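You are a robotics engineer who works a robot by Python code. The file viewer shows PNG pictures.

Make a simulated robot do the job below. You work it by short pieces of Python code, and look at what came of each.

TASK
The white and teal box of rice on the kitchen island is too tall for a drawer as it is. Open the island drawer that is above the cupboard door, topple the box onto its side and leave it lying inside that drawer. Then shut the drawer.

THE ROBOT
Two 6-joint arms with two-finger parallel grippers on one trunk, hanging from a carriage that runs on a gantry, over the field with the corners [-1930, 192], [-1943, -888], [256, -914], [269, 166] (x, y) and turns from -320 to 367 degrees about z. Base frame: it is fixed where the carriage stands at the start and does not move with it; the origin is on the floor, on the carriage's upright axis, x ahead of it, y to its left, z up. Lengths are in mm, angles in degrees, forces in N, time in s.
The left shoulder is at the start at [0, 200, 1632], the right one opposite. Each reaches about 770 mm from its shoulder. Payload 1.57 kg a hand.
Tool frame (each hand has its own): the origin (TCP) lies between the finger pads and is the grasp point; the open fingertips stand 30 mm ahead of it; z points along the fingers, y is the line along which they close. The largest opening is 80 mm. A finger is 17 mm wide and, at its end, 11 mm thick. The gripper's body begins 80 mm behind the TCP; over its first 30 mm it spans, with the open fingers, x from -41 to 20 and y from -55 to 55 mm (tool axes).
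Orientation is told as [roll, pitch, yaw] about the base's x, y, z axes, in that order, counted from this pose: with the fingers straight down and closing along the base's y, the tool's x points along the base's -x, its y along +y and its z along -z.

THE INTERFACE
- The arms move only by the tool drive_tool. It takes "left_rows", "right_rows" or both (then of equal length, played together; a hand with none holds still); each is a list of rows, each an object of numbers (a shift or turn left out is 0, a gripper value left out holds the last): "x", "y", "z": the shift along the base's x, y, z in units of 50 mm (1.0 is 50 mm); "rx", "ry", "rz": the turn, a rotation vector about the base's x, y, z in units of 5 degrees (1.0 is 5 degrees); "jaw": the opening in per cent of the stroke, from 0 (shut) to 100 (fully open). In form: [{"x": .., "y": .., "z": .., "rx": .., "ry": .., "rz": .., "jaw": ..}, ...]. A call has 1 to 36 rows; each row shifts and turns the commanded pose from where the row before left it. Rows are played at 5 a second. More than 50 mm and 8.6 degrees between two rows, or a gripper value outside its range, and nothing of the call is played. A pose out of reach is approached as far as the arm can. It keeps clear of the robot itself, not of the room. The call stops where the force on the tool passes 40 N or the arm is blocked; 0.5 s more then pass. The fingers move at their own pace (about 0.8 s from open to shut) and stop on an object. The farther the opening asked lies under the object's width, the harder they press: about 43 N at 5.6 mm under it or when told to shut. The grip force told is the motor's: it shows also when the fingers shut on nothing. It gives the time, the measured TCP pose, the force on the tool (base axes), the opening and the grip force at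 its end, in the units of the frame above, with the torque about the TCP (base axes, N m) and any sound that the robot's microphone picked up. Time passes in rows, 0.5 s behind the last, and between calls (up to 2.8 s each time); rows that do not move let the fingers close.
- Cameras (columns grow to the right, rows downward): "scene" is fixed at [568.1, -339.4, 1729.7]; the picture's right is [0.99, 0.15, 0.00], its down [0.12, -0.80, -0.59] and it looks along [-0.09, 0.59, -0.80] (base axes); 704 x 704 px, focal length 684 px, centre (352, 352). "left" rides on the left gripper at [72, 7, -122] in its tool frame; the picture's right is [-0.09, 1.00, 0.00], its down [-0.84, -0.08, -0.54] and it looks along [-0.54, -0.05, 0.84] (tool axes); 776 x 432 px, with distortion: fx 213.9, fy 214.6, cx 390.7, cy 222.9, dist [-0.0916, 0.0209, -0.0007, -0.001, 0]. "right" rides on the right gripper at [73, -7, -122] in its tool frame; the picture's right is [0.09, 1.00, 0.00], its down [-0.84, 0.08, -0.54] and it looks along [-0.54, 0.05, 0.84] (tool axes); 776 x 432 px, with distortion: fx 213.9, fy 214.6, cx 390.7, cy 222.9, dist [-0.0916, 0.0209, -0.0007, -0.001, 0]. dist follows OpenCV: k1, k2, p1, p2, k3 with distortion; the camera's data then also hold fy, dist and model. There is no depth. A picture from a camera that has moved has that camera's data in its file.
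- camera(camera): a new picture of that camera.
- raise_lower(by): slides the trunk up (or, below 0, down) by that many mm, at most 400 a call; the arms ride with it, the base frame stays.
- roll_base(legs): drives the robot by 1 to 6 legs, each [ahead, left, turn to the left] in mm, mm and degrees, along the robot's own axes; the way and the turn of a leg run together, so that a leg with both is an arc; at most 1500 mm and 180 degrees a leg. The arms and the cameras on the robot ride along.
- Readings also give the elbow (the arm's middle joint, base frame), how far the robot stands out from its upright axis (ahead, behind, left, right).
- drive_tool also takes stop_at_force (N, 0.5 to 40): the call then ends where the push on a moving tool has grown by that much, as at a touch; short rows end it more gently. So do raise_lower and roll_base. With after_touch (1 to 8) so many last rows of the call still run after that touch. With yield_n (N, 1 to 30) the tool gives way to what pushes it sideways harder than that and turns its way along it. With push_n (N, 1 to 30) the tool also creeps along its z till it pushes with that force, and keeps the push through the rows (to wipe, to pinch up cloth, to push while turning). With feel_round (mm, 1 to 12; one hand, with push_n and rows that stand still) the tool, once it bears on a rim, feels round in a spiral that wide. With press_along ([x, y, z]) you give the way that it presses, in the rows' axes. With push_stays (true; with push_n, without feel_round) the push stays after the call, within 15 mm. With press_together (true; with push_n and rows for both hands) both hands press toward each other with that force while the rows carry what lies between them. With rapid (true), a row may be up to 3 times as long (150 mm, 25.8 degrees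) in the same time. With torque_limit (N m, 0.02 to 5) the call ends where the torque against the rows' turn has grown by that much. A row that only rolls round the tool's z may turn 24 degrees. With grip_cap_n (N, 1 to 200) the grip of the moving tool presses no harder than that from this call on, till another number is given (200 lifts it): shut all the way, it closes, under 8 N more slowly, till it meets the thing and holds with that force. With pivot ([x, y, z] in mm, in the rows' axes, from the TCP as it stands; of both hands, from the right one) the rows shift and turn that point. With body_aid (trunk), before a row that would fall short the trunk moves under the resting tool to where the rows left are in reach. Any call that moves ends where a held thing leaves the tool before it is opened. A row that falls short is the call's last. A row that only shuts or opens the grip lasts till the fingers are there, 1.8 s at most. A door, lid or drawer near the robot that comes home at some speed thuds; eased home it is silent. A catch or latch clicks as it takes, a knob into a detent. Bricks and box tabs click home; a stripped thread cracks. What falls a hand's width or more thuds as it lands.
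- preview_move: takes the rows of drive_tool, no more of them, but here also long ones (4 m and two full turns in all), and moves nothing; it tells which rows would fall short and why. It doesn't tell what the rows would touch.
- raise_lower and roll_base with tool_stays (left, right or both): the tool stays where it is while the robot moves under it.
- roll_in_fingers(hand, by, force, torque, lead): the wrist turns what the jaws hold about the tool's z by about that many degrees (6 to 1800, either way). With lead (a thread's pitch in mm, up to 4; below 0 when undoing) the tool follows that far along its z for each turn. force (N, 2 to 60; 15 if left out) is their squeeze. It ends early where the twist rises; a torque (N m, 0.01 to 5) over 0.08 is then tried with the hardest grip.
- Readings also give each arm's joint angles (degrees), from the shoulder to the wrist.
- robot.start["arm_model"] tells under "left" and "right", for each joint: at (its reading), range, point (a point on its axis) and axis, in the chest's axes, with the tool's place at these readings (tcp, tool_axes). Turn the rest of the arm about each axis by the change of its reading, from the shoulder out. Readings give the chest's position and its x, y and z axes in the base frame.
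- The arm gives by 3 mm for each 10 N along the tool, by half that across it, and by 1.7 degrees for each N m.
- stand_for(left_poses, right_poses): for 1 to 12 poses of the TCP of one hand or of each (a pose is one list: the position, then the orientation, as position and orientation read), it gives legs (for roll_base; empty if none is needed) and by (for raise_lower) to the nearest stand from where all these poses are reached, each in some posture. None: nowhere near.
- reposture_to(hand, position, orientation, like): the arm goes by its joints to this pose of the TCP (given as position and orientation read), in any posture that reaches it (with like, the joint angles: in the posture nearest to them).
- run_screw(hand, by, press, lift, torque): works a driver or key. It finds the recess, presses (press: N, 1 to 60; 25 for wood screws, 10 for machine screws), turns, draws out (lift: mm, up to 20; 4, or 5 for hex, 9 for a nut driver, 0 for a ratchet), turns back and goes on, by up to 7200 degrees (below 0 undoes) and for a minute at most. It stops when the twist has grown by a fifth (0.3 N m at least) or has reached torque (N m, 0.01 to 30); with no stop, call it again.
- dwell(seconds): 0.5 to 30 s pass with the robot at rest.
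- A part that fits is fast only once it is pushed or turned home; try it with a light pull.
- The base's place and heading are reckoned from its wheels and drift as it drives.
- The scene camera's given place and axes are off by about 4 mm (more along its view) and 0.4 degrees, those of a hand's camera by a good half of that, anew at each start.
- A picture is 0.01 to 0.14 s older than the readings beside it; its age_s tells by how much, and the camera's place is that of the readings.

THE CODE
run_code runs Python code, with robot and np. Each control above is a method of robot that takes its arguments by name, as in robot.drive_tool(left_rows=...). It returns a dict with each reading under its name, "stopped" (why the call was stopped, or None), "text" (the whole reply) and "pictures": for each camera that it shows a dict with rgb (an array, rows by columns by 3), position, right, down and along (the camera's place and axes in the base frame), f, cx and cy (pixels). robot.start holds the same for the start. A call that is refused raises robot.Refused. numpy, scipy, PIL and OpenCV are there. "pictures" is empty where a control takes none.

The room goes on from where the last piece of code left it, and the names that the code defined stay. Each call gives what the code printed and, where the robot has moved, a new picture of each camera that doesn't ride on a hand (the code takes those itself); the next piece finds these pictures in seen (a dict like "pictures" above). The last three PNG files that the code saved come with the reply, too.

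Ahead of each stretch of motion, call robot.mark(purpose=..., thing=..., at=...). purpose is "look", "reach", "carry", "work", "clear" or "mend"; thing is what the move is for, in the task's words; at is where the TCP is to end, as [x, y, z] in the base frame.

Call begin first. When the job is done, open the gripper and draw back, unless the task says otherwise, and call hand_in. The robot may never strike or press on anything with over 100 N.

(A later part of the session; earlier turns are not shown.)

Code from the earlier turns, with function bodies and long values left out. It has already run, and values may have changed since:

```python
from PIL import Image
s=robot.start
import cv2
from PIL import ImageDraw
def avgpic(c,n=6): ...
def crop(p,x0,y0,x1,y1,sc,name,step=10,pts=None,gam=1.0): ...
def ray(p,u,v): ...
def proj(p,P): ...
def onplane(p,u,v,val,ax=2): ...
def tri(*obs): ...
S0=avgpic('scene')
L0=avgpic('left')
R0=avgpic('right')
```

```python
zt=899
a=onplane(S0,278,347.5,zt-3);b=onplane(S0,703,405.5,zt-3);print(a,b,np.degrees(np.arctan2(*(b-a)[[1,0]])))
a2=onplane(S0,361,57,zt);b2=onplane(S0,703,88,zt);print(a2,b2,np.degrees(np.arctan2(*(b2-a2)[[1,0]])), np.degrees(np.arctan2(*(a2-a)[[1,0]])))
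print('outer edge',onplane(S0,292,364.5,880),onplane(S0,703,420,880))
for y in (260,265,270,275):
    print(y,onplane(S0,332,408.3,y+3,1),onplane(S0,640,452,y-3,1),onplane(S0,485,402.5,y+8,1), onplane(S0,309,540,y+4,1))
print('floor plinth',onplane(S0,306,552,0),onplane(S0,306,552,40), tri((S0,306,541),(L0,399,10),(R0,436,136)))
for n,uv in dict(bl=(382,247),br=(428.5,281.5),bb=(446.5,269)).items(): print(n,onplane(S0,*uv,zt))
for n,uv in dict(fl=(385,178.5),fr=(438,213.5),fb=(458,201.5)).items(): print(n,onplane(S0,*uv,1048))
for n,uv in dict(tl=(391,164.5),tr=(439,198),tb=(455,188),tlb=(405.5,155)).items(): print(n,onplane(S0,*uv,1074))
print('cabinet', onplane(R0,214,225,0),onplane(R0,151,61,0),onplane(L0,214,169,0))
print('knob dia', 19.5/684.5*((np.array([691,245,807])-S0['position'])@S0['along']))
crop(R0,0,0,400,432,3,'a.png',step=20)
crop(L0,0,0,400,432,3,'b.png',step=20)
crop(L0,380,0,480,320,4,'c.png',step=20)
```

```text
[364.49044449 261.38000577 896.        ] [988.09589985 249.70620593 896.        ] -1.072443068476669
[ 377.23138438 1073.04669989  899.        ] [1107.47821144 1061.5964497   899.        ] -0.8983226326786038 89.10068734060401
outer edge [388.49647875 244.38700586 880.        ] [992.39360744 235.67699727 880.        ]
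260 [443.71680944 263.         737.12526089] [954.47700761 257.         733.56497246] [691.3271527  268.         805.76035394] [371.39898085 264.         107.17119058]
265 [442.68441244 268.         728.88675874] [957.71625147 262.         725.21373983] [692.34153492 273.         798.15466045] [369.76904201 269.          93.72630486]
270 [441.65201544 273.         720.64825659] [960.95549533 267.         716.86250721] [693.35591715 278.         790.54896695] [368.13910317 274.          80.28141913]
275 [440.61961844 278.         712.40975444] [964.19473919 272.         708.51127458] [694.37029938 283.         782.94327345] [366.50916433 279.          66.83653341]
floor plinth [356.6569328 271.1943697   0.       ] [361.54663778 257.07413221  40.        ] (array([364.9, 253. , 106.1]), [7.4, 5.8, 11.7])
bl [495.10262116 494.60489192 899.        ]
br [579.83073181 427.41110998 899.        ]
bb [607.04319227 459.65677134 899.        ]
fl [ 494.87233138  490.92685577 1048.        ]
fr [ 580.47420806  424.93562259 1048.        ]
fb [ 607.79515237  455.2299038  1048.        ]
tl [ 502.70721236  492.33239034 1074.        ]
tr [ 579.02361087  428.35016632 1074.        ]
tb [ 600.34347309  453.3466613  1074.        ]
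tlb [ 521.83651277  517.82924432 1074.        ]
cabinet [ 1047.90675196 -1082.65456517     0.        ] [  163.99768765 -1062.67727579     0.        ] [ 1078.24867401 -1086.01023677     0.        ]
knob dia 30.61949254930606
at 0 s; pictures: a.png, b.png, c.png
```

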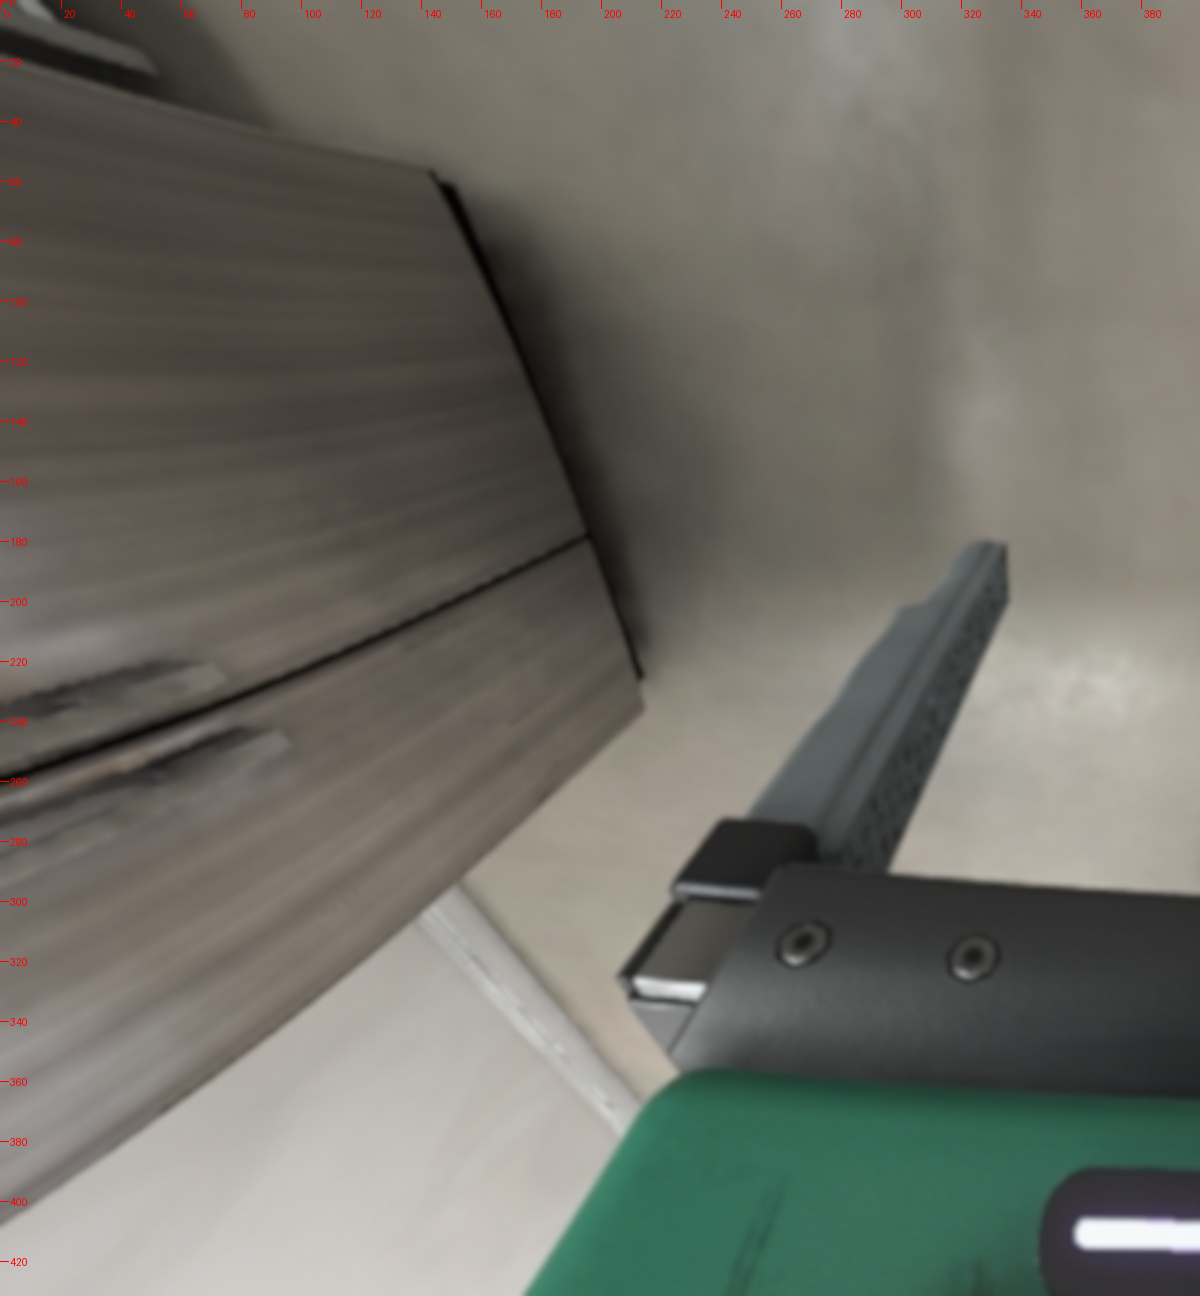

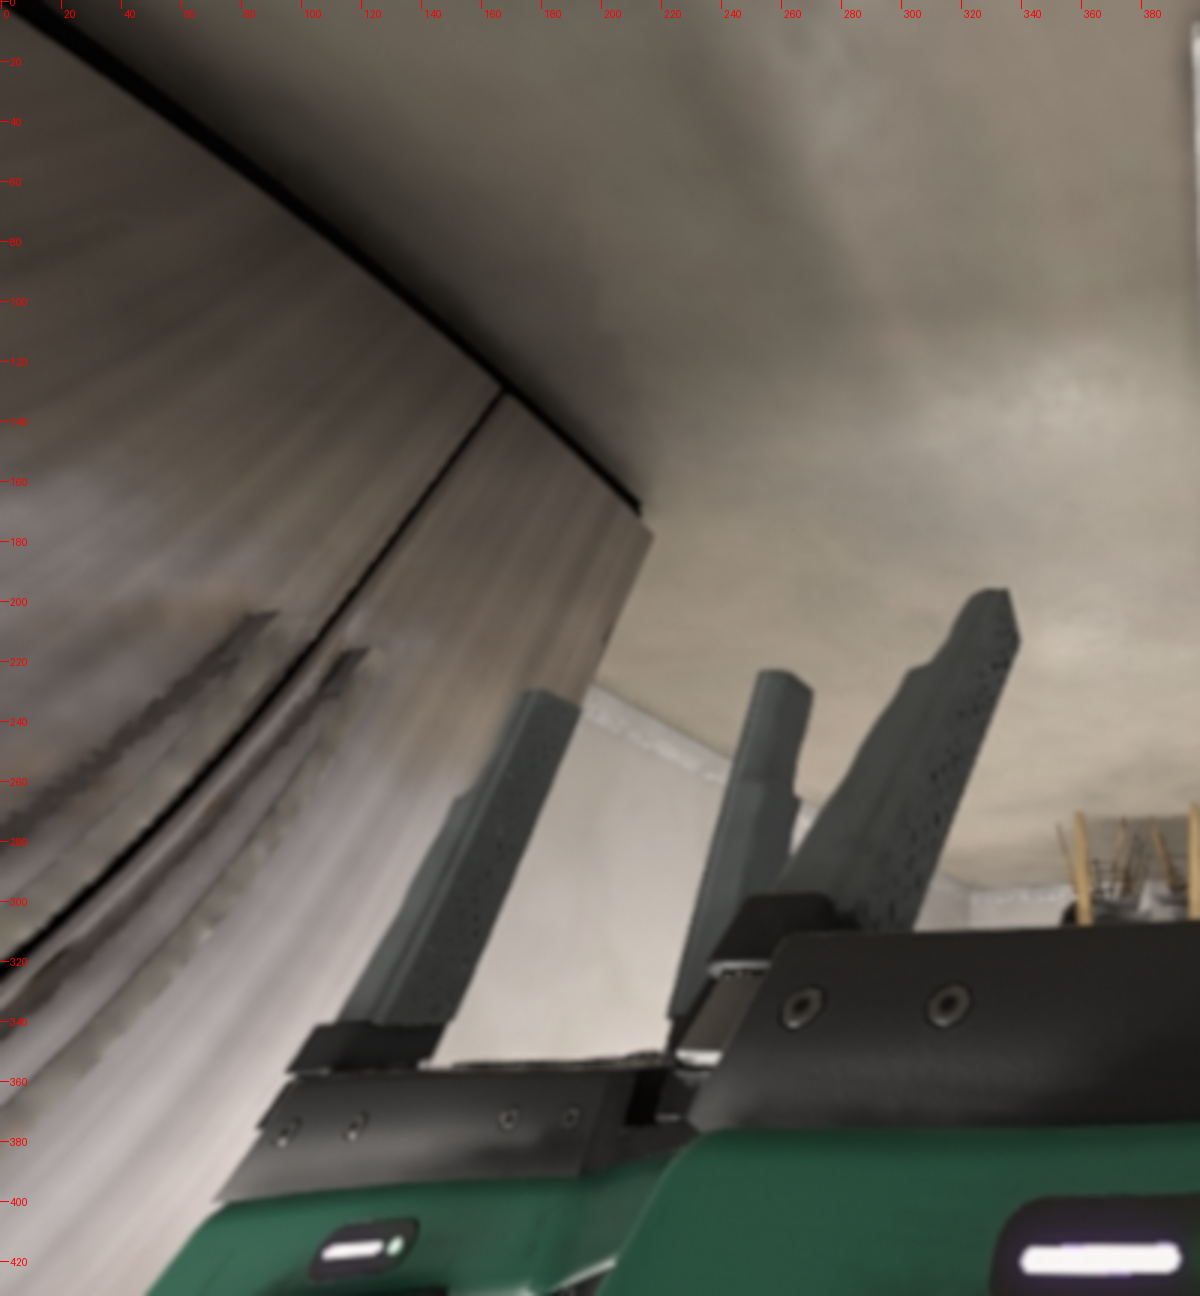

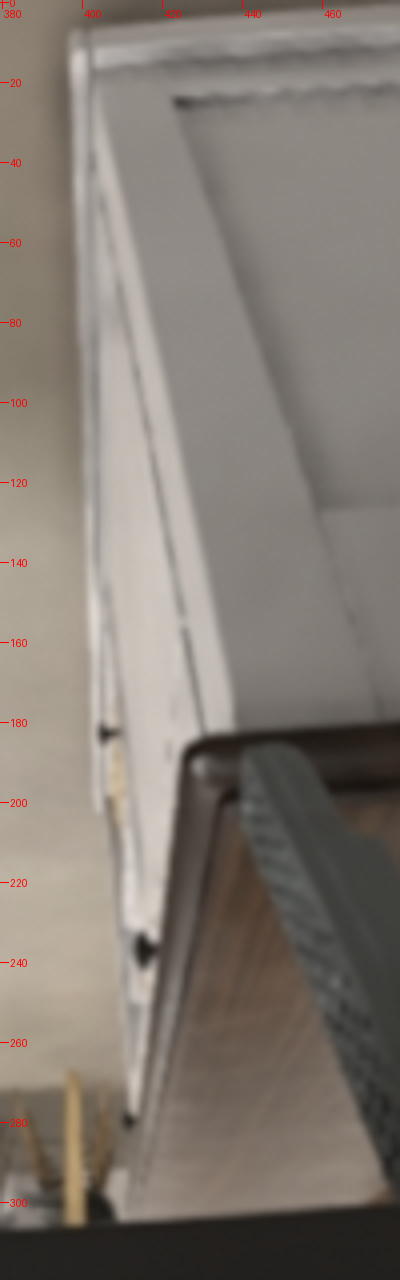

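```python
from scipy.spatial.transform import Rotation as Rot, Slerp
rad=np.radians;deg=np.degrees
def Rz(a): a=rad(a);c,s=np.cos(a),np.sin(a);return np.array([[c,-s,0],[s,c,0],[0,0,1.]])
def Ry(a): a=rad(a);c,s=np.cos(a),np.sin(a);return np.array([[c,0,s],[0,1,0],[-s,0,c]])
def Rx(a): a=rad(a);c,s=np.cos(a),np.sin(a);return np.array([[1,0,0],[0,c,-s],[0,s,c]])
T0=np.diag([-1.,1,-1])
def rpy2R(o): return Rot.from_euler('xyz',o,degrees=True).as_matrix()@T0
def R2rpy(R): return Rot.from_matrix(R@T0).as_euler('xyz',degrees=True)
UA=np.array([33.4,0,-302.9]);FA=np.array([-33.4,0,-235.1])
def fk(hand,q,st):
    # q: 6 joints ; st: x,y,z,heading
    sg=1 if hand=='left' else -1
    B=Rz(st[3]);sh=np.array(st[:3],float)+B@[0,199.6*sg,0]
    R2=B@Rz(sg*q[0])@Ry(-q[1]);el=sh+R2@UA
    R3=R2@Ry(-q[2]);wr=el+R3@FA
    R6=R3@Rz(sg*q[3])@Ry(-q[4])@Rz(sg*q[5])
    return dict(p=wr+R6@[0,0,-225],R=R6@T0,sh=sh,el=el,wr=wr,R2=R2,R3=R3)
LIM=np.array([[-107,107],[-66,124],[2,147],[-164,164],[-55,115],[-172,172]])
def wrap(a): return (a+180)%360-180
def ik(hand,p,R,st,br=1):
    sg=1 if hand=='left' else -1
    B=Rz(st[3]);sh=np.array(st[:3],float)+B@[0,199.6*sg,0]
    w=B.T@(np.array(p)-225*R[:,2]-sh)
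    a1=deg(np.arctan2(w[1],w[0]));r=np.hypot(w[0],w[1]);D=np.linalg.norm(w)
    l1=np.linalg.norm(UA);l2=np.linalg.norm(FA)
    if D>=l1+l2 or D<100: return None
    t=deg(np.arctan2(r,-w[2]))
    u=t-deg(np.arccos((l1*l1+D*D-l2*l2)/(2*l1*D)));f=t+deg(np.arccos((l2*l2+D*D-l1*l1)/(2*l2*D)))
    q2=u-deg(np.arctan2(33.4,302.9));q23=f+deg(np.arctan2(33.4,235.1))
    M=(B@Rz(a1)@Ry(-q23)).T@R@T0
    b=deg(np.arccos(np.clip(M[2,2],-1,1)))*(-br) # Ry(b), b=-q5
    s=np.sign(b) or 1
    a=deg(np.arctan2(s*M[1,2],s*M[0,2]));c=deg(np.arctan2(s*M[2,1],-s*M[2,0]))
    return np.array([sg*a1,q2,q23-q2,sg*a,-b,sg*c])
def margin(q):
    if q is None: return -99
    lo=LIM[:,0].astype(float).copy();lo[2]=22
    return float(min((q-lo).min(),(LIM[:,1]-q).min()))
def j6(r,h): q=r[h+'_joint angles'];return np.array([q[0],q[1],q[3],q[4],q[5],q[6]],float)
st0=[0,0,1631.8,0]
for h in('left','right'):
    F=fk(h,j6(s,h),st0);print(F['p'],R2rpy(F['R']),F['el'],ik(h,F['p'],F['R'],st0,-1))
# check against the given model at a random posture
def fk_model(h,q):
    m=s['arm_model'][h];q7=[q[0],q[1],0,q[2],q[3],q[4],q[5]]
    p=np.array(m['tcp']);R=np.array(m['tool_axes']).T
    for i in range(6,-1,-1):
        if i==2: continue
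        Q=Rot.from_rotvec(rad(q7[i]-m['at'][i])*np.array(m['axis'][i])).as_matrix();o=np.array(m['point'][i]);p=o+Q@(p-o);R=Q@R
    return p,R
q=[20,10,70,60,50,-40]
for h in('left','right'):
    F=fk(h,q,[0,0,0,0]);p,R=fk_model(h,q);print(F['p']-p,abs(F['R']-R).max(),ik(h,F['p'],F['R'],[0,0,0,0]))
```

```text
[229.22731851 199.6        999.74006511] [  0.  -28.7   0. ] [ -71.69534232  199.6        1335.61804935] [  0.  -19.9  82.3   0.  -33.7   0. ]
[273.5969407   26.73907354 999.92121189] [8.1205595e-16 0.0000000e+00 0.0000000e+00] [ 139.97053314  -83.80630467 1387.12871036] [-3.96000000e+01  3.03000000e+01  2.47000000e+01  6.11138289e-16
 -5.50000000e+01  3.96000000e+01]
[ 0.01621742  0.01140967 -0.02892713] 8.686415696129712e-05 [ 20.  10.  70.  60.  50. -40.]
[ 0.00654712 -0.01958917  0.02292539] 0.0001153938330339388 [ 20.  10.  70.  60.  50. -40.]
at 0 s; pictures: none, as the robot has not moved
```

```python
import itertools
YAW=-0.8
ex=Rz(YAW)@[1,0,0];ey=Rz(YAW)@[0,1,0];ez=np.array([0,0,1.])
K0=np.array([691,245,807.])
def mk(z,y):
    z=np.array(z,float);z/=np.linalg.norm(z);y=np.array(y,float);y-=z*(y@z);y/=np.linalg.norm(y);return np.c_[np.cross(y,z),y,z]
def knobpose(psi,p,flip,pull=0,back=17):
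    c=np.cos(rad(psi))*ex+np.sin(rad(psi))*ez
    z=np.cos(rad(p))*ey+np.sin(rad(p))*(np.sin(rad(psi))*ex-np.cos(rad(psi))*ez)
    return K0-back*z-pull*ey,mk(z,flip*c)
BC=np.array([551,473,899.]);BR=Rz(-38)  # columns w,n,h
def grasp_local(phi,flip,hh=95,ww=-50):
    return np.array([ww,0,hh],float),mk([np.sin(rad(phi)),0,-np.cos(rad(phi))],[0,flip,0])
def boxS(X,Y,dirn,th,yaw=0,zf=752):
    # lying, top toward dirn*y, far long edge on the floor at (X,Y mid), near edge raised th
    R=Rz(YAW+yaw)@Ry(th)@Rx(-90*dirn)
    return np.array([X,Y,zf])-R@[54,21*dirn,88],R
def spheres(F,op=80):
    p,R=F['p'],F['R'];S=[]
    for t in np.linspace(0,1,6): S.append([*(F['sh']+t*(F['el']-F['sh'])),62])
    f0=F['wr']+F['R3']@[0,0,200]
    for t in np.linspace(0,1,6): S.append([*(f0+t*(F['wr']-f0)),50])
    for z in(-185,-145): S.append([*(p+R@[0,0,z]),45])
    for y in(-40,0,40):
        for x in(-26,5): S.append([*(p+R@[x,y,-97]),20])
    S.append([*(p+R@[75,0,-132]),27])
    return np.array(S)
def dbox(S,lo,hi):
    d=np.maximum(np.maximum(np.array(lo)-S[:,:3],S[:,:3]-np.array(hi)),0);return (np.linalg.norm(d,axis=1)-S[:,3]).min()
def clear(S,pull=0,box=True):
    B=[([350,240,868],[2200,1090,900]),([372,260,0],[2200,1070,870]),([300,380,740],[372,800,820])]
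    if pull>0: B+=[([443,260-pull,735],[954,280-pull,870]),([448,260-pull,735],[468,260,860]),([930,260-pull,735],[950,260,860]),([448,260-pull,735],[950,260,755])]
    d=min(dbox(S,*b) for b in B)
    if box:
        S2=S.copy();S2[:,:3]=(S[:,:3]-BC)@BR;d=min(d,dbox(S2,[-54,-21,0],[54,21,176]))
    return d
def evalp(h,poses,st):
    m=99;c=999;qs=[]
    for (p,R,pull,bx) in poses:
        q=ik(h,p,R,st);qs.append(q)
        if q is None: return -99,0,qs
        m=min(m,margin(q),q[4]-5)
        if m<0: return m,0,qs
        c=min(c,clear(spheres(fk(h,q,st)),pull,bx))
    if any(abs(a-b).max()>170 for a,b in zip(qs,qs[1:])): m=-1
    return m,c,qs
res=[]
for y0,z0,h0 in itertools.product([40,100,155],[1220,1260,1300,1340,1380],[0,15,30,45]):
    st=[255,y0,z0,h0];bR=(-99,);bL=(-99,)
    for psi,p,fl in itertools.product([0,20,40],[25,35,45],[1,-1]):
        m,c,qs=evalp('right',[(*knobpose(psi,p,fl,L),0,True) for L in(0,140,280)],st)
        bR=max(bR,(min(m,c),round(m),round(c),psi,p,fl))
    if bR[0]<0: continue
    for phi,fl,dirn in itertools.product([55,70,85],[1,-1],[1,-1]):
        g,G=grasp_local(phi,fl);b,B=boxS(740,115,dirn,40)
        P=[(BC+BR@g-70*(BR@G)[:,2],BR@G,280,True),(BC+BR@g,BR@G,280,True),(b+B@g,B@G,280,False)]
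        m,c,qs=evalp('left',P,st)
        bL=max(bL,(min(m,c),round(m),round(c),phi,fl,dirn))
    res.append((min(bR[0],bL[0]),st,bR[1:],bL[1:]))
res.sort(key=lambda r:-r[0])
for r in res[:30]: print(r)
```

```text
(-0.001876943398201547, [255, 155, 1340, 15], (28, 36, 40, 45, -1), (0, 0, 85, 1, 1))
(-0.17815916706103962, [255, 40, 1340, 15], (9, 36, 40, 45, -1), (0, 0, 70, 1, 1))
(-0.20310594690184303, [255, 155, 1340, 30], (30, 36, 40, 45, -1), (0, 0, 55, 1, 1))
(-0.31331984183231043, [255, 100, 1260, 45], (14, 36, 40, 45, -1), (0, 0, 55, 1, 1))
(-0.43736314863609493, [255, 155, 1260, 15], (23, 36, 40, 45, -1), (0, 0, 85, 1, 1))
(-0.6133227456975447, [255, 155, 1300, 15], (31, 36, 40, 45, -1), (-1, 0, 85, 1, 1))
(-0.6364718413244645, [255, 100, 1340, 15], (25, 46, 20, 45, 1), (-1, 0, 85, 1, 1))
(-0.6515471460265019, [255, 40, 1300, 30], (26, 67, 40, 25, -1), (-1, 0, 55, 1, 1))
(-0.8542393647823587, [255, 40, 1300, 15], (23, 46, 20, 45, 1), (-1, 0, 85, 1, 1))
(-1, [255, 40, 1220, 30], (24, 53, 40, 35, -1), (-1, 24, 85, -1, -1))
(-1, [255, 40, 1220, 45], (14, 53, 40, 35, -1), (-1, 33, 70, 1, -1))
(-1, [255, 40, 1260, 30], (28, 53, 40, 35, -1), (-1, 33, 70, 1, -1))
(-1, [255, 40, 1340, 30], (25, 46, 20, 45, 1), (-1, 25, 70, 1, 1))
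(-1, [255, 100, 1220, 30], (15, 53, 40, 35, -1), (-1, 20, 85, -1, -1))
(-1, [255, 100, 1220, 45], (10, 36, 40, 45, -1), (-1, 33, 70, 1, -1))
(-1, [255, 100, 1260, 30], (19, 53, 40, 35, -1), (-1, 33, 70, 1, -1))
(-1, [255, 100, 1300, 30], (24, 53, 40, 35, -1), (-1, 33, 70, 1, -1))
(-1, [255, 100, 1300, 45], (20, 36, 40, 45, -1), (-1, 25, 70, 1, 1))
(-1, [255, 100, 1340, 30], (29, 53, 40, 35, -1), (-1, 25, 70, 1, 1))
(-1, [255, 155, 1220, 30], (13, 36, 40, 45, -1), (-1, 33, 70, 1, -1))
(-1, [255, 155, 1220, 45], (4, 36, 40, 45, -1), (-1, 33, 70, 1, -1))
(-1, [255, 155, 1260, 30], (18, 36, 40, 45, -1), (-1, 24, 85, -1, -1))
(-1, [255, 155, 1260, 45], (9, 36, 40, 45, -1), (-1, 25, 70, 1, 1))
(-1, [255, 155, 1300, 30], (23, 36, 40, 45, -1), (-1, 24, 85, -1, -1))
(-1, [255, 155, 1300, 45], (11, 36, 40, 45, -1), (-1, 25, 70, 1, 1))
(-1.881449130274362, [255, 100, 1220, 15], (22, 53, 40, 35, -1), (-2, 0, 85, 1, 1))
(-2.041204373240106, [255, 100, 1300, 15], (32, 53, 40, 35, -1), (-2, 0, 85, 1, 1))
(-2.347003790228058, [255, 100, 1260, 15], (27, 53, 40, 35, -1), (-2, 0, 85, 1, 1))
(-3.2663523086598047, [255, 40, 1260, 15], (29, 53, 40, 35, -1), (-3, 0, 85, 1, 1))
(-3.7708330019446237, [255, 40, 1220, 15], (29, 53, 40, 35, -1), (-4, 0, 85, 1, 1))
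at 0 s; pictures: none, as the robot has not moved
```

```python
np.set_printoptions(suppress=True,precision=1,linewidth=160)
for st in ([255,100,1300,15],[255,100,1300,30],[255,130,1300,45]):
  print(st)
  for phi,fl,dirn in itertools.product([55,80],[1,-1],[1,-1]):
    g,G=grasp_local(phi,fl);b,B=boxS(740,115,dirn,40)
    Bm=Rz(-10)@Rx(-20*dirn)
    P=[(BC+BR@g-70*(BR@G)[:,2],BR@G),(BC+BR@g,BR@G),(np.array([600,200,1050]),Bm@G),(b+B@g,B@G)]
    print(phi,fl,dirn,[None if (q:=ik('left',p,R,st)) is None else q.round().astype(int).tolist() for p,R in P],(b+B@g))
```

```text
[255, 100, 1300, 15]
55 1 1 [[57, 28, 99, -111, 125, 114], [48, 22, 99, -117, 116, 111], [-19, 5, 139, -164, 88, -167], [-22, 14, 70, -131, 42, -126]] [673.9 122.9 834.9]
55 1 -1 [[57, 28, 99, -111, 125, 114], [48, 22, 99, -117, 116, 111], [-42, 6, 137, 155, 90, 173], None] [673.7 108.9 834.9]
55 -1 1 [[57, 28, 99, -111, 125, -66], [48, 22, 99, -117, 116, -69], [-19, 5, 139, -164, 88, 13], [-22, 14, 70, -131, 42, 54]] [673.9 122.9 834.9]
55 -1 -1 [[57, 28, 99, -111, 125, -66], [48, 22, 99, -117, 116, -69], [-42, 6, 137, 155, 90, -7], None] [673.7 108.9 834.9]
80 1 1 [[63, 25, 74, -97, 117, 95], [54, 20, 80, -97, 108, 97], [-28, -13, 133, -179, 40, -161], [-38, 11, 79, 169, 40, -67]] [673.9 122.9 834.9]
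80 1 -1 [[63, 25, 74, -97, 117, 95], [54, 20, 80, -97, 108, 97], [-36, -12, 132, 158, 42, 178], [-51, 21, 64, 135, 56, 146]] [673.7 108.9 834.9]
80 -1 1 [[63, 25, 74, -97, 117, -85], [54, 20, 80, -97, 108, -83], [-28, -13, 133, -179, 40, 19], [-38, 11, 79, 169, 40, 113]] [673.9 122.9 834.9]
80 -1 -1 [[63, 25, 74, -97, 117, -85], [54, 20, 80, -97, 108, -83], [-36, -12, 132, 158, 42, -2], [-51, 21, 64, 135, 56, -34]] [673.7 108.9 834.9]
[255, 100, 1300, 30]
55 1 1 [[36, 34, 88, -116, 118, 111], [28, 29, 86, -120, 109, 108], [-29, 12, 129, -160, 86, -171], [-33, 25, 52, -123, 41, -137]] [673.9 122.9 834.9]
55 1 -1 [[36, 34, 88, -116, 118, 111], [28, 29, 86, -120, 109, 108], [-48, 12, 129, 162, 86, 170], None] [673.7 108.9 834.9]
55 -1 1 [[36, 34, 88, -116, 118, -69], [28, 29, 86, -120, 109, -72], [-29, 12, 129, -160, 86, 9], [-33, 25, 52, -123, 41, 43]] [673.9 122.9 834.9]
55 -1 -1 [[36, 34, 88, -116, 118, -69], [28, 29, 86, -120, 109, -72], [-48, 12, 129, 162, 86, -10], None] [673.7 108.9 834.9]
80 1 1 [[43, 33, 61, -99, 111, 90], [34, 28, 66, -99, 102, 92], [-35, -4, 125, -168, 41, -170], [-47, 20, 67, 175, 36, -76]] [673.9 122.9 834.9]
80 1 -1 [[43, 33, 61, -99, 111, 90], [34, 28, 66, -99, 102, 92], [-42, -4, 125, 172, 40, 167], [-60, 29, 51, 135, 47, 145]] [673.7 108.9 834.9]
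80 -1 1 [[43, 33, 61, -99, 111, -90], [34, 28, 66, -99, 102, -88], [-35, -4, 125, -168, 41, 10], [-47, 20, 67, 175, 36, 104]] [673.9 122.9 834.9]
80 -1 -1 [[43, 33, 61, -99, 111, -90], [34, 28, 66, -99, 102, -88], [-42, -4, 125, 172, 40, -13], [-60, 29, 51, 135, 47, -35]] [673.7 108.9 834.9]
[255, 130, 1300, 45]
55 1 1 [[16, 38, 81, -119, 113, 109], [9, 34, 77, -123, 104, 107], [-44, 18, 118, -160, 82, -173], None] [673.9 122.9 834.9]
55 1 -1 [[16, 38, 81, -119, 113, 109], [9, 34, 77, -123, 104, 107], [-61, 18, 119, 164, 82, 169], None] [673.7 108.9 834.9]
55 -1 1 [[16, 38, 81, -119, 113, -71], [9, 34, 77, -123, 104, -73], [-44, 18, 118, -160, 82, 7], None] [673.9 122.9 834.9]
55 -1 -1 [[16, 38, 81, -119, 113, -71], [9, 34, 77, -123, 104, -73], [-61, 18, 119, 164, 82, -11], None] [673.7 108.9 834.9]
80 1 1 [[23, 37, 53, -100, 105, 87], [14, 34, 56, -100, 97, 89], [-49, 3, 116, -166, 40, -172], [-60, 30, 49, 178, 28, -79]] [673.9 122.9 834.9]
80 1 -1 [[23, 37, 53, -100, 105, 87], [14, 34, 56, -100, 97, 89], [-55, 3, 117, 175, 39, 164], None] [673.7 108.9 834.9]
80 -1 1 [[23, 37, 53, -100, 105, -93], [14, 34, 56, -100, 97, -91], [-49, 3, 116, -166, 40, 8], [-60, 30, 49, 178, 28, 101]] [673.9 122.9 834.9]
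80 -1 -1 [[23, 37, 53, -100, 105, -93], [14, 34, 56, -100, 97, -91], [-55, 3, 117, 175, 39, -16], None] [673.7 108.9 834.9]
at 0 s; pictures: none, as the robot has not moved
```

```python
print('rail',tri((S0,285,293),(L0,555,121),(R0,612,201)),tri((S0,313,197),(L0,724,108),(R0,737,213)))
print('cloth',onplane(S0,447,148,905),onplane(S0,384,95,905),onplane(S0,500,105,905))
qL0=j6(s,'left')
def boxT(X,Y,az,th,zf=752):
    # -w points to azimuth az; tips about bottom edge toward +n (for az=90: n=+x -> use sign)
    pass
def show(q): return None if q is None else q.round().astype(int).tolist()
for st in ([255,100,1300,50],[255,60,1300,50],[255,100,1300,55],[255,100,1340,55],[255,60,1260,45]):
    print(st,'left clear',round(clear(spheres(fk('left',qL0,st)))),fk('left',qL0,st)['p'])
    for psi,p,fl in [(0,35,1),(0,35,-1),(20,35,1)]:
        print(' knob',psi,p,fl,[show(ik('right',*knobpose(psi,p,fl,L),st)) for L in(0,160,320)])
    for phi in(-30,-45,-60,-75,-90):
        g,G=grasp_local(phi,1,hh=110,ww=48)
        print(' grasp',phi,[show(ik('right',BC+BR@g-d*(BR@G)[:,2],BR@G,st)) for d in(60,0)],[show(ik('right',BC+BR@g-d*(BR@G)[:,2],BR@G,np.array(st)+[0,0,150,0])) for d in(60,0)])
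```

```text
rail (array([327.6, 458.5, 789.7]), [3.2, 3.0, 5.7]) (array([331.1, 719.5, 791.1]), [3.9, 2.0, 4.7])
cloth [586.6 771.7 905. ] [445.9 927.7 905. ] [684.3 927.8 905. ]
[255, 100, 1300, 50] left clear 20 [249.4 403.9 667.9]
 knob 0 35 1 [[35, 5, 80, -125, 74, -85], [67, 5, 80, -127, 100, -104], [92, 23, 54, -138, 113, -127]]
 knob 0 35 -1 [[35, 5, 80, -125, 74, 95], [67, 5, 80, -127, 100, 76], [92, 23, 54, -138, 113, 53]]
 knob 20 35 1 [[32, -4, 87, -124, 60, -101], [70, -3, 87, -123, 92, -122], [97, 15, 64, -131, 110, -142]]
 grasp -30 [[-3, 55, 68, -146, 118, -71], [-6, 51, 64, -148, 109, -74]] [[-3, 48, 47, -150, 94, -87], None]
 grasp -45 [[4, 52, 63, -131, 112, -75], [-1, 49, 60, -133, 104, -78]] [[4, 56, 18, -135, 83, -106], None]
 grasp -60 [[10, 51, 51, -118, 106, -85], [4, 48, 50, -119, 99, -86]] [None, None]
 grasp -75 [None, [6, 55, 23, -106, 94, -104]] [None, None]
 grasp -90 [None, None] [None, None]
[255, 60, 1300, 50] left clear 50 [249.4 363.9 667.9]
 knob 0 35 1 [[28, 8, 76, -125, 68, -82], [59, 3, 82, -126, 94, -99], [87, 16, 64, -134, 112, -120]]
 knob 0 35 -1 [[28, 8, 76, -125, 68, 98], [59, 3, 82, -126, 94, 81], [87, 16, 64, -134, 112, 60]]
 knob 20 35 1 [[24, -1, 84, -127, 53, -95], [61, -5, 89, -122, 84, -117], [92, 9, 73, -128, 108, -137]]
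 grasp -30 [[-5, 64, 49, -148, 108, -75], [-9, 61, 42, -150, 98, -78]] [None, None]
 grasp -45 [[1, 60, 45, -134, 103, -81], [-3, 59, 37, -135, 94, -84]] [None, None]
 grasp -60 [[6, 64, 23, -121, 96, -97], None] [None, None]
 grasp -75 [None, None] [None, None]
 grasp -90 [None, None] [None, None]
[255, 100, 1300, 55] left clear 41 [223.  402.3 667.9]
 knob 0 35 1 [[42, 2, 83, -125, 76, -86], [75, 4, 81, -128, 103, -106], [99, 23, 53, -139, 114, -130]]
 knob 0 35 -1 [[42, 2, 83, -125, 76, 94], [75, 4, 81, -128, 103, 74], [99, 23, 53, -139, 114, 50]]
 knob 20 35 1 [[39, -6, 90, -124, 62, -102], [79, -4, 88, -124, 95, -124], [105, 16, 63, -132, 112, -145]]
 grasp -30 [[2, 52, 76, -144, 122, -69], [-1, 47, 72, -147, 113, -71]] [[2, 42, 58, -150, 98, -84], [-1, 44, 41, -150, 84, -89]]
 grasp -45 [[10, 48, 72, -129, 115, -72], [4, 45, 68, -132, 107, -74]] [[10, 44, 42, -135, 92, -97], None]
 grasp -60 [[15, 46, 61, -117, 109, -81], [9, 43, 60, -119, 101, -82]] [None, None]
 grasp -75 [[18, 49, 39, -106, 104, -96], [12, 45, 43, -105, 98, -94]] [None, None]
 grasp -90 [None, None] [None, None]
[255, 100, 1340, 55] left clear 41 [223.  402.3 707.9]
 knob 0 35 1 [[42, 5, 70, -122, 70, -95], [75, 7, 67, -129, 96, -114], [99, 34, 22, -143, 98, -143]]
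 knob 0 35 -1 [[42, 5, 70, -122, 70, 85], [75, 7, 67, -129, 96, 66], [99, 34, 22, -143, 98, 37]]
 knob 20 35 1 [[39, -4, 77, -119, 56, -113], [79, -2, 75, -124, 89, -133], [105, 21, 43, -136, 102, -155]]
 grasp -30 [[2, 48, 73, -146, 116, -73], [-1, 45, 67, -149, 107, -75]] [[2, 43, 47, -150, 89, -90], None]
 grasp -45 [[10, 45, 67, -131, 110, -78], [4, 43, 62, -134, 101, -80]] [None, None]
 grasp -60 [[15, 45, 53, -119, 105, -89], [9, 43, 50, -120, 97, -90]] [None, None]
 grasp -75 [None, None] [None, None]
 grasp -90 [None, None] [None, None]
[255, 60, 1260, 45] left clear 35 [275.9 363.2 627.9]
 knob 0 35 1 [[21, 9, 84, -128, 72, -73], [51, 4, 91, -125, 97, -89], [79, 15, 76, -130, 117, -110]]
 knob 0 35 -1 [[21, 9, 84, -128, 72, 107], [51, 4, 91, -125, 97, 91], [79, 15, 76, -130, 117, 70]]
 knob 20 35 1 [[17, 1, 92, -132, 58, -85], [52, -5, 99, -123, 86, -107], [84, 7, 85, -125, 111, -126]]
 grasp -30 [[-10, 74, 36, -149, 106, -77], [-13, 72, 28, -150, 96, -80]] [None, None]
 grasp -45 [[-4, 70, 33, -134, 102, -83], [-8, 69, 25, -135, 92, -86]] [None, None]
 grasp -60 [None, None] [None, None]
 grasp -75 [None, None] [None, None]
 grasp -90 [None, None] [None, None]
at 0 s; pictures: none, as the robot has not moved
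```

```python
COR=np.array([[a,b,c] for a in(-54,54) for b in(-21,21) for c in(0,176)],float)
def place(kind,X,Y,az,sd,th,zf=752):
    # final flat pose: centre (X,Y), -w points to azimuth az, face sd*n is down
    Rf=Rz(az+180+YAW)@Rx(-90*sd); bf=np.array([X,Y,zf+21])-Rf@[0,0,88]
    if kind=='T': e=np.array([0,21*sd,0.]);R=Rf@Rx(sd*th)
    else: e=np.array([-54,21*sd,0.]);R=Rf@Rz(-sd*th)
    return bf+Rf@e-R@e,R,bf,Rf
L=300
out=[]
for kind,phi,hh,ww,th in [('T',-30,150,25,38),('T',-45,145,35,40),('S',-60,110,52,42),('S',-70,110,52,42)]:
    g,G=grasp_local(phi,1,hh,ww)
    for sd in(1,-1):
        for az in range(-90,181,15):
            best=(-99,)
            for X,Y,z0 in itertools.product(range(570,850,40),range(60,190,20),[1320]):
                st=[255,100,z0,55]
                b,B,bf,Rf=place(kind,X,Y,az,sd,th)
                C=np.r_[COR@B.T+b,COR@Rf.T+bf]
                if C[:,0].min()<490 or C[:,0].max()>910 or C[:,1].max()>225 or C[:,1].min()<300-L: continue
                m,c,qs=evalp('right',[(b+B@g,B@G,L,False)],st)
                best=max(best,(round(min(m,c),1),round(m),round(c),X,Y,z0,str(show(qs[0])),str((B@G)[:,2].round(2).tolist())))
            if best[0]>5: print(kind,phi,sd,az,best)
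```

```text
T -30 1 -90 (14.2, 14, 40, 770, 60, 1320, '[5, 3, 86, 122, 87, 158]', '[0.68, -0.51, -0.53]')
T -30 1 -75 (22.5, 23, 56, 770, 80, 1320, '[4, -5, 95, 123, 75, 149]', '[0.78, -0.32, -0.53]')
T -30 1 -60 (33.1, 33, 66, 770, 100, 1320, '[7, -12, 102, 127, 61, 139]', '[0.84, -0.1, -0.53]')
T -30 1 -15 (np.float64(15.3), 34, 15, 730, 100, 1320, '[60, -25, 111, -130, 49, 4]', '[0.67, 0.52, -0.53]')
T -30 -1 45 (40.3, 40, 41, 730, 120, 1320, '[-5, -15, 104, 124, 72, 11]', '[0.83, -0.14, -0.53]')
T -30 -1 60 (34.5, 34, 61, 690, 120, 1320, '[-7, -28, 113, 124, 59, 7]', '[0.84, 0.08, -0.53]')
T -30 -1 75 (30.1, 30, 42, 650, 140, 1320, '[-12, -36, 116, 125, 48, 5]', '[0.79, 0.3, -0.53]')
T -30 -1 90 (np.float64(25.5), 32, 25, 690, 120, 1320, '[55, -32, 114, -132, 41, -130]', '[0.69, 0.49, -0.53]')
T -30 -1 105 (np.float64(23.0), 33, 23, 770, 140, 1320, '[60, -9, 99, -127, 61, -139]', '[0.54, 0.65, -0.53]')
T -45 1 -75 (np.float64(7.4), 15, 7, 770, 80, 1320, '[0, 8, 75, 117, 90, 157]', '[0.7, -0.55, -0.45]')
T -45 1 -60 (np.float64(21.7), 23, 22, 770, 100, 1320, '[-2, -1, 86, 117, 79, 149]', '[0.82, -0.35, -0.45]')
T -45 1 0 (np.float64(11.7), 40, 12, 810, 100, 1320, '[59, -13, 98, -124, 45, -9]', '[0.71, 0.53, -0.45]')
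T -45 1 90 (5.4, 5, 26, 690, 160, 1320, '[58, 35, 31, -133, 110, -72]', '[-0.53, 0.71, -0.45]')
T -45 -1 60 (25.2, 25, 31, 650, 120, 1320, '[-6, -41, 113, 111, 37, 26]', '[0.83, 0.33, -0.45]')
T -45 -1 75 (np.float64(32.1), 35, 32, 770, 140, 1320, '[54, -17, 101, -126, 40, -124]', '[0.71, 0.53, -0.45]')
T -45 -1 90 (np.float64(27.0), 35, 27, 770, 160, 1320, '[60, -9, 94, -119, 58, -137]', '[0.55, 0.7, -0.45]')
S -60 1 -60 (20.1, 20, 28, 690, 120, 1320, '[-14, -9, 96, 125, 90, -152]', '[0.75, -0.32, -0.58]')
S -60 1 -30 (13.5, 14, 21, 770, 120, 1320, '[22, -16, 102, 145, 40, 158]', '[0.81, 0.1, -0.58]')
S -60 1 90 (11.1, 11, 30, 690, 140, 1320, '[55, 35, 33, -138, 104, -17]', '[-0.49, 0.65, -0.58]')
S -60 -1 60 (np.float64(6.9), 28, 7, 650, 100, 1320, '[1, -38, 113, 132, 36, -52]', '[0.76, 0.3, -0.58]')
S -60 -1 75 (11.2, 11, 28, 690, 120, 1320, '[43, -30, 111, -143, 34, -161]', '[0.66, 0.48, -0.58]')
S -60 -1 90 (8.7, 9, 11, 650, 120, 1320, '[66, -31, 111, -125, 62, 163]', '[0.51, 0.64, -0.58]')
S -70 1 -60 (16.4, 16, 17, 690, 120, 1320, '[-11, -3, 92, 130, 98, -156]', '[0.64, -0.44, -0.63]')
S -70 1 -30 (5.9, 6, 46, 770, 120, 1320, '[14, -11, 101, 138, 56, 166]', '[0.77, -0.06, -0.63]')
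S -70 1 -15 (12.6, 13, 19, 730, 120, 1320, '[20, -22, 109, 151, 42, 145]', '[0.77, 0.14, -0.63]')
S -70 1 0 (np.float64(7.4), 9, 7, 610, 100, 1320, '[16, -44, 117, 155, 25, 139]', '[0.7, 0.33, -0.63]')
S -70 1 15 (np.float64(10.1), 32, 10, 650, 100, 1320, '[69, -32, 114, -132, 57, 35]', '[0.59, 0.5, -0.63]')
S -70 1 90 (15.5, 15, 28, 730, 140, 1320, '[57, 34, 37, -136, 98, -15]', '[-0.33, 0.7, -0.63]')
S -70 1 105 (8.8, 9, 20, 690, 120, 1320, '[56, 34, 37, -142, 106, -25]', '[-0.5, 0.59, -0.63]')
S -70 -1 60 (13.6, 14, 20, 770, 100, 1320, '[48, -16, 105, -150, 45, -147]', '[0.65, 0.42, -0.63]')
S -70 -1 90 (np.float64(9.2), 11, 9, 610, 120, 1320, '[75, -32, 114, -128, 79, 161]', '[0.35, 0.69, -0.63]')
at 0 s; pictures: none, as the robot has not moved
```

```python
qR0=j6(s,'right')
stA=[255,100,1631.8,55];stB=[255,100,1320,55]
pk,Rk=knobpose(0,30,1,0,back=70)
qk=ik('right',pk,Rk,stB);print(pk,R2rpy(Rk),qk)
for L in(0,150,280,300,320): print(L,show(ik('right',*knobpose(0,30,1,L),stB)),clear(spheres(fk('right',ik('right',*knobpose(0,30,1,L),stB),stB))))
def tips(F,op=80): return np.array([[*(F['p']+F['R']@[0,sg*(op/2+6),z]),10] for sg in(1,-1) for z in(22,0,-30,-60)])
for t in np.linspace(0,1,11):
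    F=fk('right',qR0+t*(qk-qR0),stA);print(round(t,1),F['p'],round(clear(np.r_[spheres(F),tips(F)])))
for t in np.linspace(0,1,6)[1:]:
    th=55*t;xy=np.array([-3,-1,0])+t*np.sinc(th/360)*Rz(th/2)@[286.4,-30.7,0];st=[xy[0],xy[1],1631.8,th]
    print(st,[(fk(h,q,st)['p'],round(clear(np.r_[spheres(fk(h,q,st)),tips(fk(h,q,st))]))) for h,q in(('left',qL0),('right',qR0))])
for z in range(1630,1290,-30):
    F=fk('left',qL0,[255,100,z,55]);S=np.r_[spheres(F),tips(F)];print(z,round(clear(S)),(S[:,0]+S[:,3]).max().round())
```

```text
[690.2 184.4 842. ] [  0.   60.  -90.8] [  54.1    1.3   81.3 -119.6   84.9  -95.6]
0 [45, 4, 71, -117, 73, -98] 70.65902900583802
150 [76, 7, 68, -124, 99, -113] 214.03270673087846
280 [96, 23, 42, -136, 108, -133] 323.91842382204993
300 [98, 29, 33, -138, 106, -138] 348.8908725365823
Traceback (most recent call last):
  File "code10", line 6, in <module>
    for L in(0,150,280,300,320): print(L,show(ik('right',*knobpose(0,30,1,L),stB)),clear(spheres(fk('right',ik('right',*knobpose(0,30,1,L),stB),stB))))
                                                                                                 ~~^^^^^^^^^^^^^^^^^^^^^^^^^^^^^^^^^^^^^^^^^^^^^^^^^
  File "code5", line 15, in fk
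    R2=B@Rz(sg*q[0])@Ry(-q[1]);el=sh+R2@UA
               ~^^^
TypeError: 'NoneType' object is not subscriptable
at 0 s; pictures: none, as the robot has not moved
```

```python
stA=[255,90,1631.8,55];stB=[255,90,1315,55]
pk,Rk=knobpose(0,35,1,0,back=75)
qk=ik('right',pk,Rk,stB);print(pk,R2rpy(Rk),qk)
for L in(0,150,280,300,320): print(L,show(ik('right',*knobpose(0,35,1,L),stB)))
for phi in(-35,-40,-45):
    g,G=grasp_local(phi,1,145,32)
    print(phi,[show(ik('right',BC+BR@g-d*(BR@G)[:,2]+[0,0,u],BR@G,stB)) for d,u in((80,0),(0,0),(0,30))])
for t in np.linspace(0,1,11):
    F=fk('right',qR0+t*(qk-qR0),stA);print(round(t,1),F['p'],round(clear(np.r_[spheres(F),tips(F)])))
leg=Rz(-27.5)@[255,90,0]/np.sinc(55/360);print(leg)
for t in np.linspace(0,1,6)[1:]:
    th=55*t;xy=t*np.sinc(th/360)*Rz(th/2)@leg;st=[xy[0],xy[1],1631.8,th]
    print(np.array(st),[(fk(h,q,st)['p'],round(clear(np.r_[spheres(fk(h,q,st)),tips(fk(h,q,st))]))) for h,q in(('left',qL0),('right',qR0))])
for z in range(1630,1290,-30):
    F=fk('left',qL0,[255,90,z,55]);S=np.r_[spheres(F),tips(F)];print(z,round(clear(S)),(S[:,0]+S[:,3]).max().round())
```

```text
[690.1 183.6 850. ] [  0.   55.  -90.8] [  50.     0.3   89.7 -125.1   85.2  -86.6]
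0 [40, 3, 78, -124, 72, -88]
150 [71, 3, 78, -127, 97, -106]
280 [93, 16, 60, -136, 110, -125]
300 [96, 20, 55, -138, 111, -128]
320 [98, 23, 49, -140, 110, -131]
-35 [[4, 56, 73, -138, 121, -66], [-2, 50, 69, -142, 110, -69], [-2, 52, 71, -141, 114, -66]]
-40 [[6, 54, 72, -133, 119, -67], [0, 49, 68, -137, 108, -70], [0, 51, 71, -136, 112, -66]]
-45 [[9, 53, 71, -128, 117, -68], [2, 48, 67, -133, 106, -71], [2, 50, 70, -131, 110, -67]]
Traceback (most recent call last):
  File "code11", line 10, in <module>
    F=fk('right',qR0+t*(qk-qR0),stA);print(round(t,1),F['p'],round(clear(np.r_[spheres(F),tips(F)])))
                                                                                          ^^^^
NameError: name 'tips' is not defined
at 0 s; pictures: none, as the robot has not moved
```

```python
def tips(F,op=80): return np.array([[*(F['p']+F['R']@[0,sg*(op/2+6),z]),10] for sg in(1,-1) for z in(22,0,-30,-60)])
for stB in ([255,80,1325,55],[255,70,1330,55],[255,80,1340,55]):
    print(stB,[show(ik('right',*knobpose(0,35,1,L),stB)) for L in(0,280,300,320)])
    for phi in(-35,-40,-45):
        g,G=grasp_local(phi,1,145,32)
        print(phi,[show(ik('right',BC+BR@(g+[d,0,u]),BR@G,stB)) for d,u in((75,15),(0,0),(0,30))])
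stA=[255,78,1631.8,55];stB=[255,78,1332,55]
qk=ik('right',pk,Rk,stB);print(pk,R2rpy(Rk),qk)
for t in np.linspace(0,1,11):
    F=fk('right',qR0+t*(qk-qR0),stA);print(round(t,1),F['p'],round(clear(np.r_[spheres(F),tips(F)])))
leg=Rz(-27.5)@[255,78,0]/np.sinc(55/360);print(leg)
for t in np.linspace(0,1,6)[1:]:
    th=55*t;xy=t*np.sinc(th/360)*Rz(th/2)@leg;st=[xy[0],xy[1],1631.8,th]
    print(np.array(st),[(fk(h,q,st)['p'],round(clear(np.r_[spheres(fk(h,q,st)),tips(fk(h,q,st))]))) for h,q in(('left',qL0),('right',qR0))])
for z in range(1630,1290,-30):
    F=fk('left',qL0,[255,78,z,55]);S=np.r_[spheres(F),tips(F)];print(z,round(clear(S)),(S[:,0]+S[:,3]).max().round())
```

```text
[255, 80, 1325, 55] [[38, 5, 74, -123, 69, -90], [92, 16, 58, -136, 108, -125], [94, 19, 53, -138, 108, -129], [97, 23, 47, -140, 108, -132]]
-35 [[6, 52, 66, -141, 114, -76], [-3, 51, 64, -143, 107, -71], [-3, 53, 66, -142, 111, -68]]
-40 [[8, 51, 64, -136, 112, -77], [-1, 50, 63, -138, 105, -72], [-1, 52, 66, -137, 109, -68]]
-45 [[10, 51, 62, -131, 111, -78], [1, 49, 62, -133, 103, -74], [1, 51, 65, -132, 107, -70]]
[255, 70, 1330, 55] [[36, 6, 71, -123, 67, -90], [90, 15, 58, -135, 106, -125], [93, 18, 53, -137, 107, -128], [96, 22, 48, -139, 107, -132]]
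-35 [[6, 53, 62, -142, 112, -77], [-3, 53, 59, -144, 104, -72], [-3, 55, 62, -143, 108, -69]]
-40 [[7, 53, 60, -137, 110, -78], [-1, 52, 58, -139, 102, -74], [-1, 54, 61, -138, 106, -70]]
-45 [[9, 52, 58, -132, 108, -80], [0, 51, 57, -134, 100, -76], [0, 52, 61, -133, 104, -72]]
[255, 80, 1340, 55] [[38, 6, 68, -122, 67, -94], [92, 18, 51, -137, 104, -129], [94, 21, 45, -139, 104, -132], [97, 26, 37, -141, 103, -137]]
-35 [[6, 51, 65, -142, 112, -77], [-3, 50, 62, -144, 105, -73], [-3, 52, 65, -143, 109, -69]]
-40 [[8, 50, 63, -137, 110, -79], [-1, 49, 61, -139, 103, -74], [-1, 51, 65, -138, 107, -70]]
-45 [[10, 50, 60, -132, 109, -80], [1, 48, 60, -134, 101, -76], [1, 50, 64, -133, 105, -72]]
[690.1 183.6 850. ] [  0.   55.  -90.8] [  47.4    1.1   84.6 -124.8   80.7  -88.7]
0.0 [390.  317.5 999.9] 68
0.1 [ 480.4  377.3 1012.9] 69
0.2 [ 566.8  415.8 1047.8] 10
0.3 [ 639.4  431.9 1095.5] -3
0.4 [ 691.7  428.5 1145.4] 64
0.5 [ 722.5  410.7 1187. ] 126
0.6 [ 734.6  382.8 1212.5] 173
0.7 [ 733.6  347.1 1218.2] 206
0.8 [ 724.8  303.  1205.3] 193
0.9 [ 710.7  248.6 1179.7] 190
1.0 [ 690.1  183.6 1149.8] 228
[272.5 -50.5   0. ]
[  55.1   -4.8 1631.8   11. ] [(array([242.1, 234.9, 999.7]), 119), (array([318.6,  73.6, 999.9]), 140)]
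[ 110.2    1.  1631.8   22. ] [(array([248. , 271.9, 999.7]), 100), (array([353.8, 128.3, 999.9]), 95)]
[ 163.1   17.2 1631.8   33. ] [(array([246.7, 309.4, 999.7]), 96), (array([378. , 188.6, 999.9]), 69)]
[ 212.    43.2 1631.8   44. ] [(array([238.2, 346. , 999.7]), 98), (array([390.2, 252.5, 999.9]), 68)]
[ 255.    78.  1631.8   55. ] [(array([223. , 380.3, 999.7]), 106), (array([390. , 317.5, 999.9]), 68)]
1630 105 277.0
1600 86 277.0
1570 75 277.0
1540 68 277.0
1510 44 277.0
1480 29 277.0
1450 28 277.0
1420 28 277.0
1390 28 277.0
1360 39 277.0
1330 52 277.0
1300 52 277.0
at 0 s; pictures: none, as the robot has not moved
```

```python
def brief(r,h='right'):
    for k in ['stopped','clock',h+'_position',h+'_orientation',h+'_contact_force',h+'_wrist_torque',h+'_width',h+'_grasp_force',h+'_joint angles','left_position','robot x, y, heading','chest position']:
        print(' ',k,r.get(k))
    print('  >>',[l for l in r['text'].split('\n') if not l.startswith(('left_','right_','clock','trunk','robot x','stands','chest'))])
print([ (fk('right',qR0+t*(qk-qR0),st0)['p'].round().tolist()) for t in np.linspace(0,1,6)])
F=fk('right',qk,st0)
robot.mark(purpose='reach',thing='knob of the drawer above the cupboard door',at=[691,231,817])
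r=robot.reposture_to(hand='right',position=F['p'].round(1).tolist(),orientation=R2rpy(F['R']).round(1).tolist(),like=[float(v) for v in (qk[0],qk[1],0,qk[2],qk[3],qk[4],qk[5])])
brief(r)
if r['stopped'] is None and abs(j6(r,'right')-qk).max()<12:
    r=robot.roll_base(legs=[[272.5,-50.5,55]]);brief(r)
```

```text
[[274.0, 27.0, 1000.0], [456.0, -62.0, 1048.0], [538.0, -157.0, 1145.0], [525.0, -218.0, 1212.0], [454.0, -256.0, 1205.0], [336.0, -296.0, 1150.0]]
  stopped None
  clock 3.4
  right_position [335.9, -295.3, 1149.4]
  right_orientation [-0.1, 55.1, -146.1]
  right_contact_force [-0.1, -0.2, -0.6]
  right_wrist_torque [-0.02, -0.01, 0.03]
  right_width 79.8
  right_grasp_force 0.1
  right_joint angles [47.4, 1.0, 0.0, 84.6, -124.7, 80.4, -88.6]
  left_position [228.5, 199.8, 999.3]
  robot x, y, heading [-3.1, -1.1, 0.0]
  chest position [-0.3, -0.0, 1631.8]
  >> []
  stopped None
  clock 6.2
  right_position [693.6, 178.5, 1149.2]
  right_orientation [0.0, 55.0, -91.7]
  right_contact_force [-0.5, -0.3, -0.7]
  right_wrist_torque [0.0, -0.02, 0.02]
  right_width 79.8
  right_grasp_force 0.1
  right_joint angles [47.3, 1.0, 0.0, 84.8, -124.8, 80.5, -88.5]
  left_position [228.5, 379.1, 1000.6]
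  robot x, y, heading [256.4, 77.2, 54.4]
  chest position [258.4, 78.2, 1631.2]
  >> []
at 6 s; pictures: scene
```

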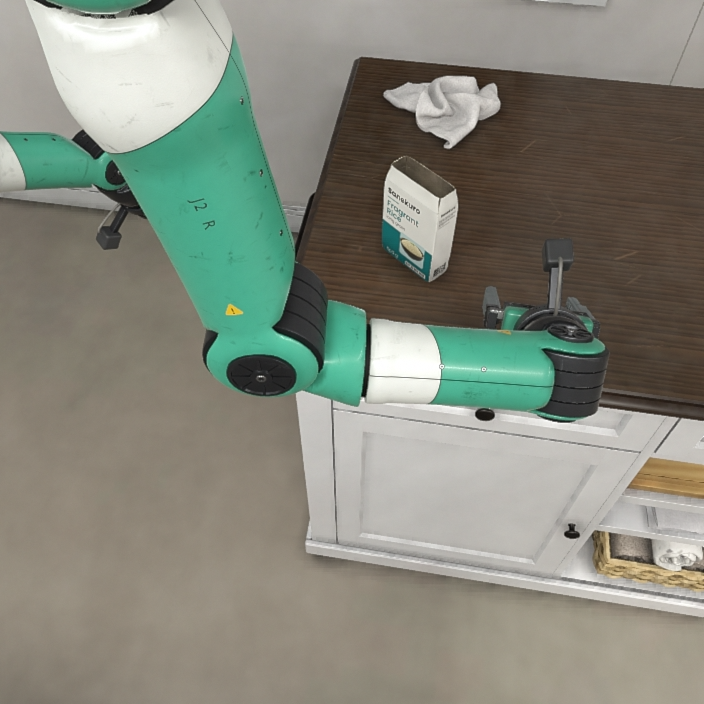

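```python
R1=avgpic('right');L1=avgpic('left');S1=seen['scene']
crop(R1,0,0,776,432,2,'a.png',step=40,pts=[proj(R1,K0),proj(R1,[580,425,899]),proj(R1,[495,491,899])])
crop(L1,0,0,776,432,2,'b.png',step=40,pts=[proj(L1,[327.6,458.5,789.7]),proj(L1,[331,719.5,791])])
```

```text
at 6 s; pictures: a.png, b.png
```

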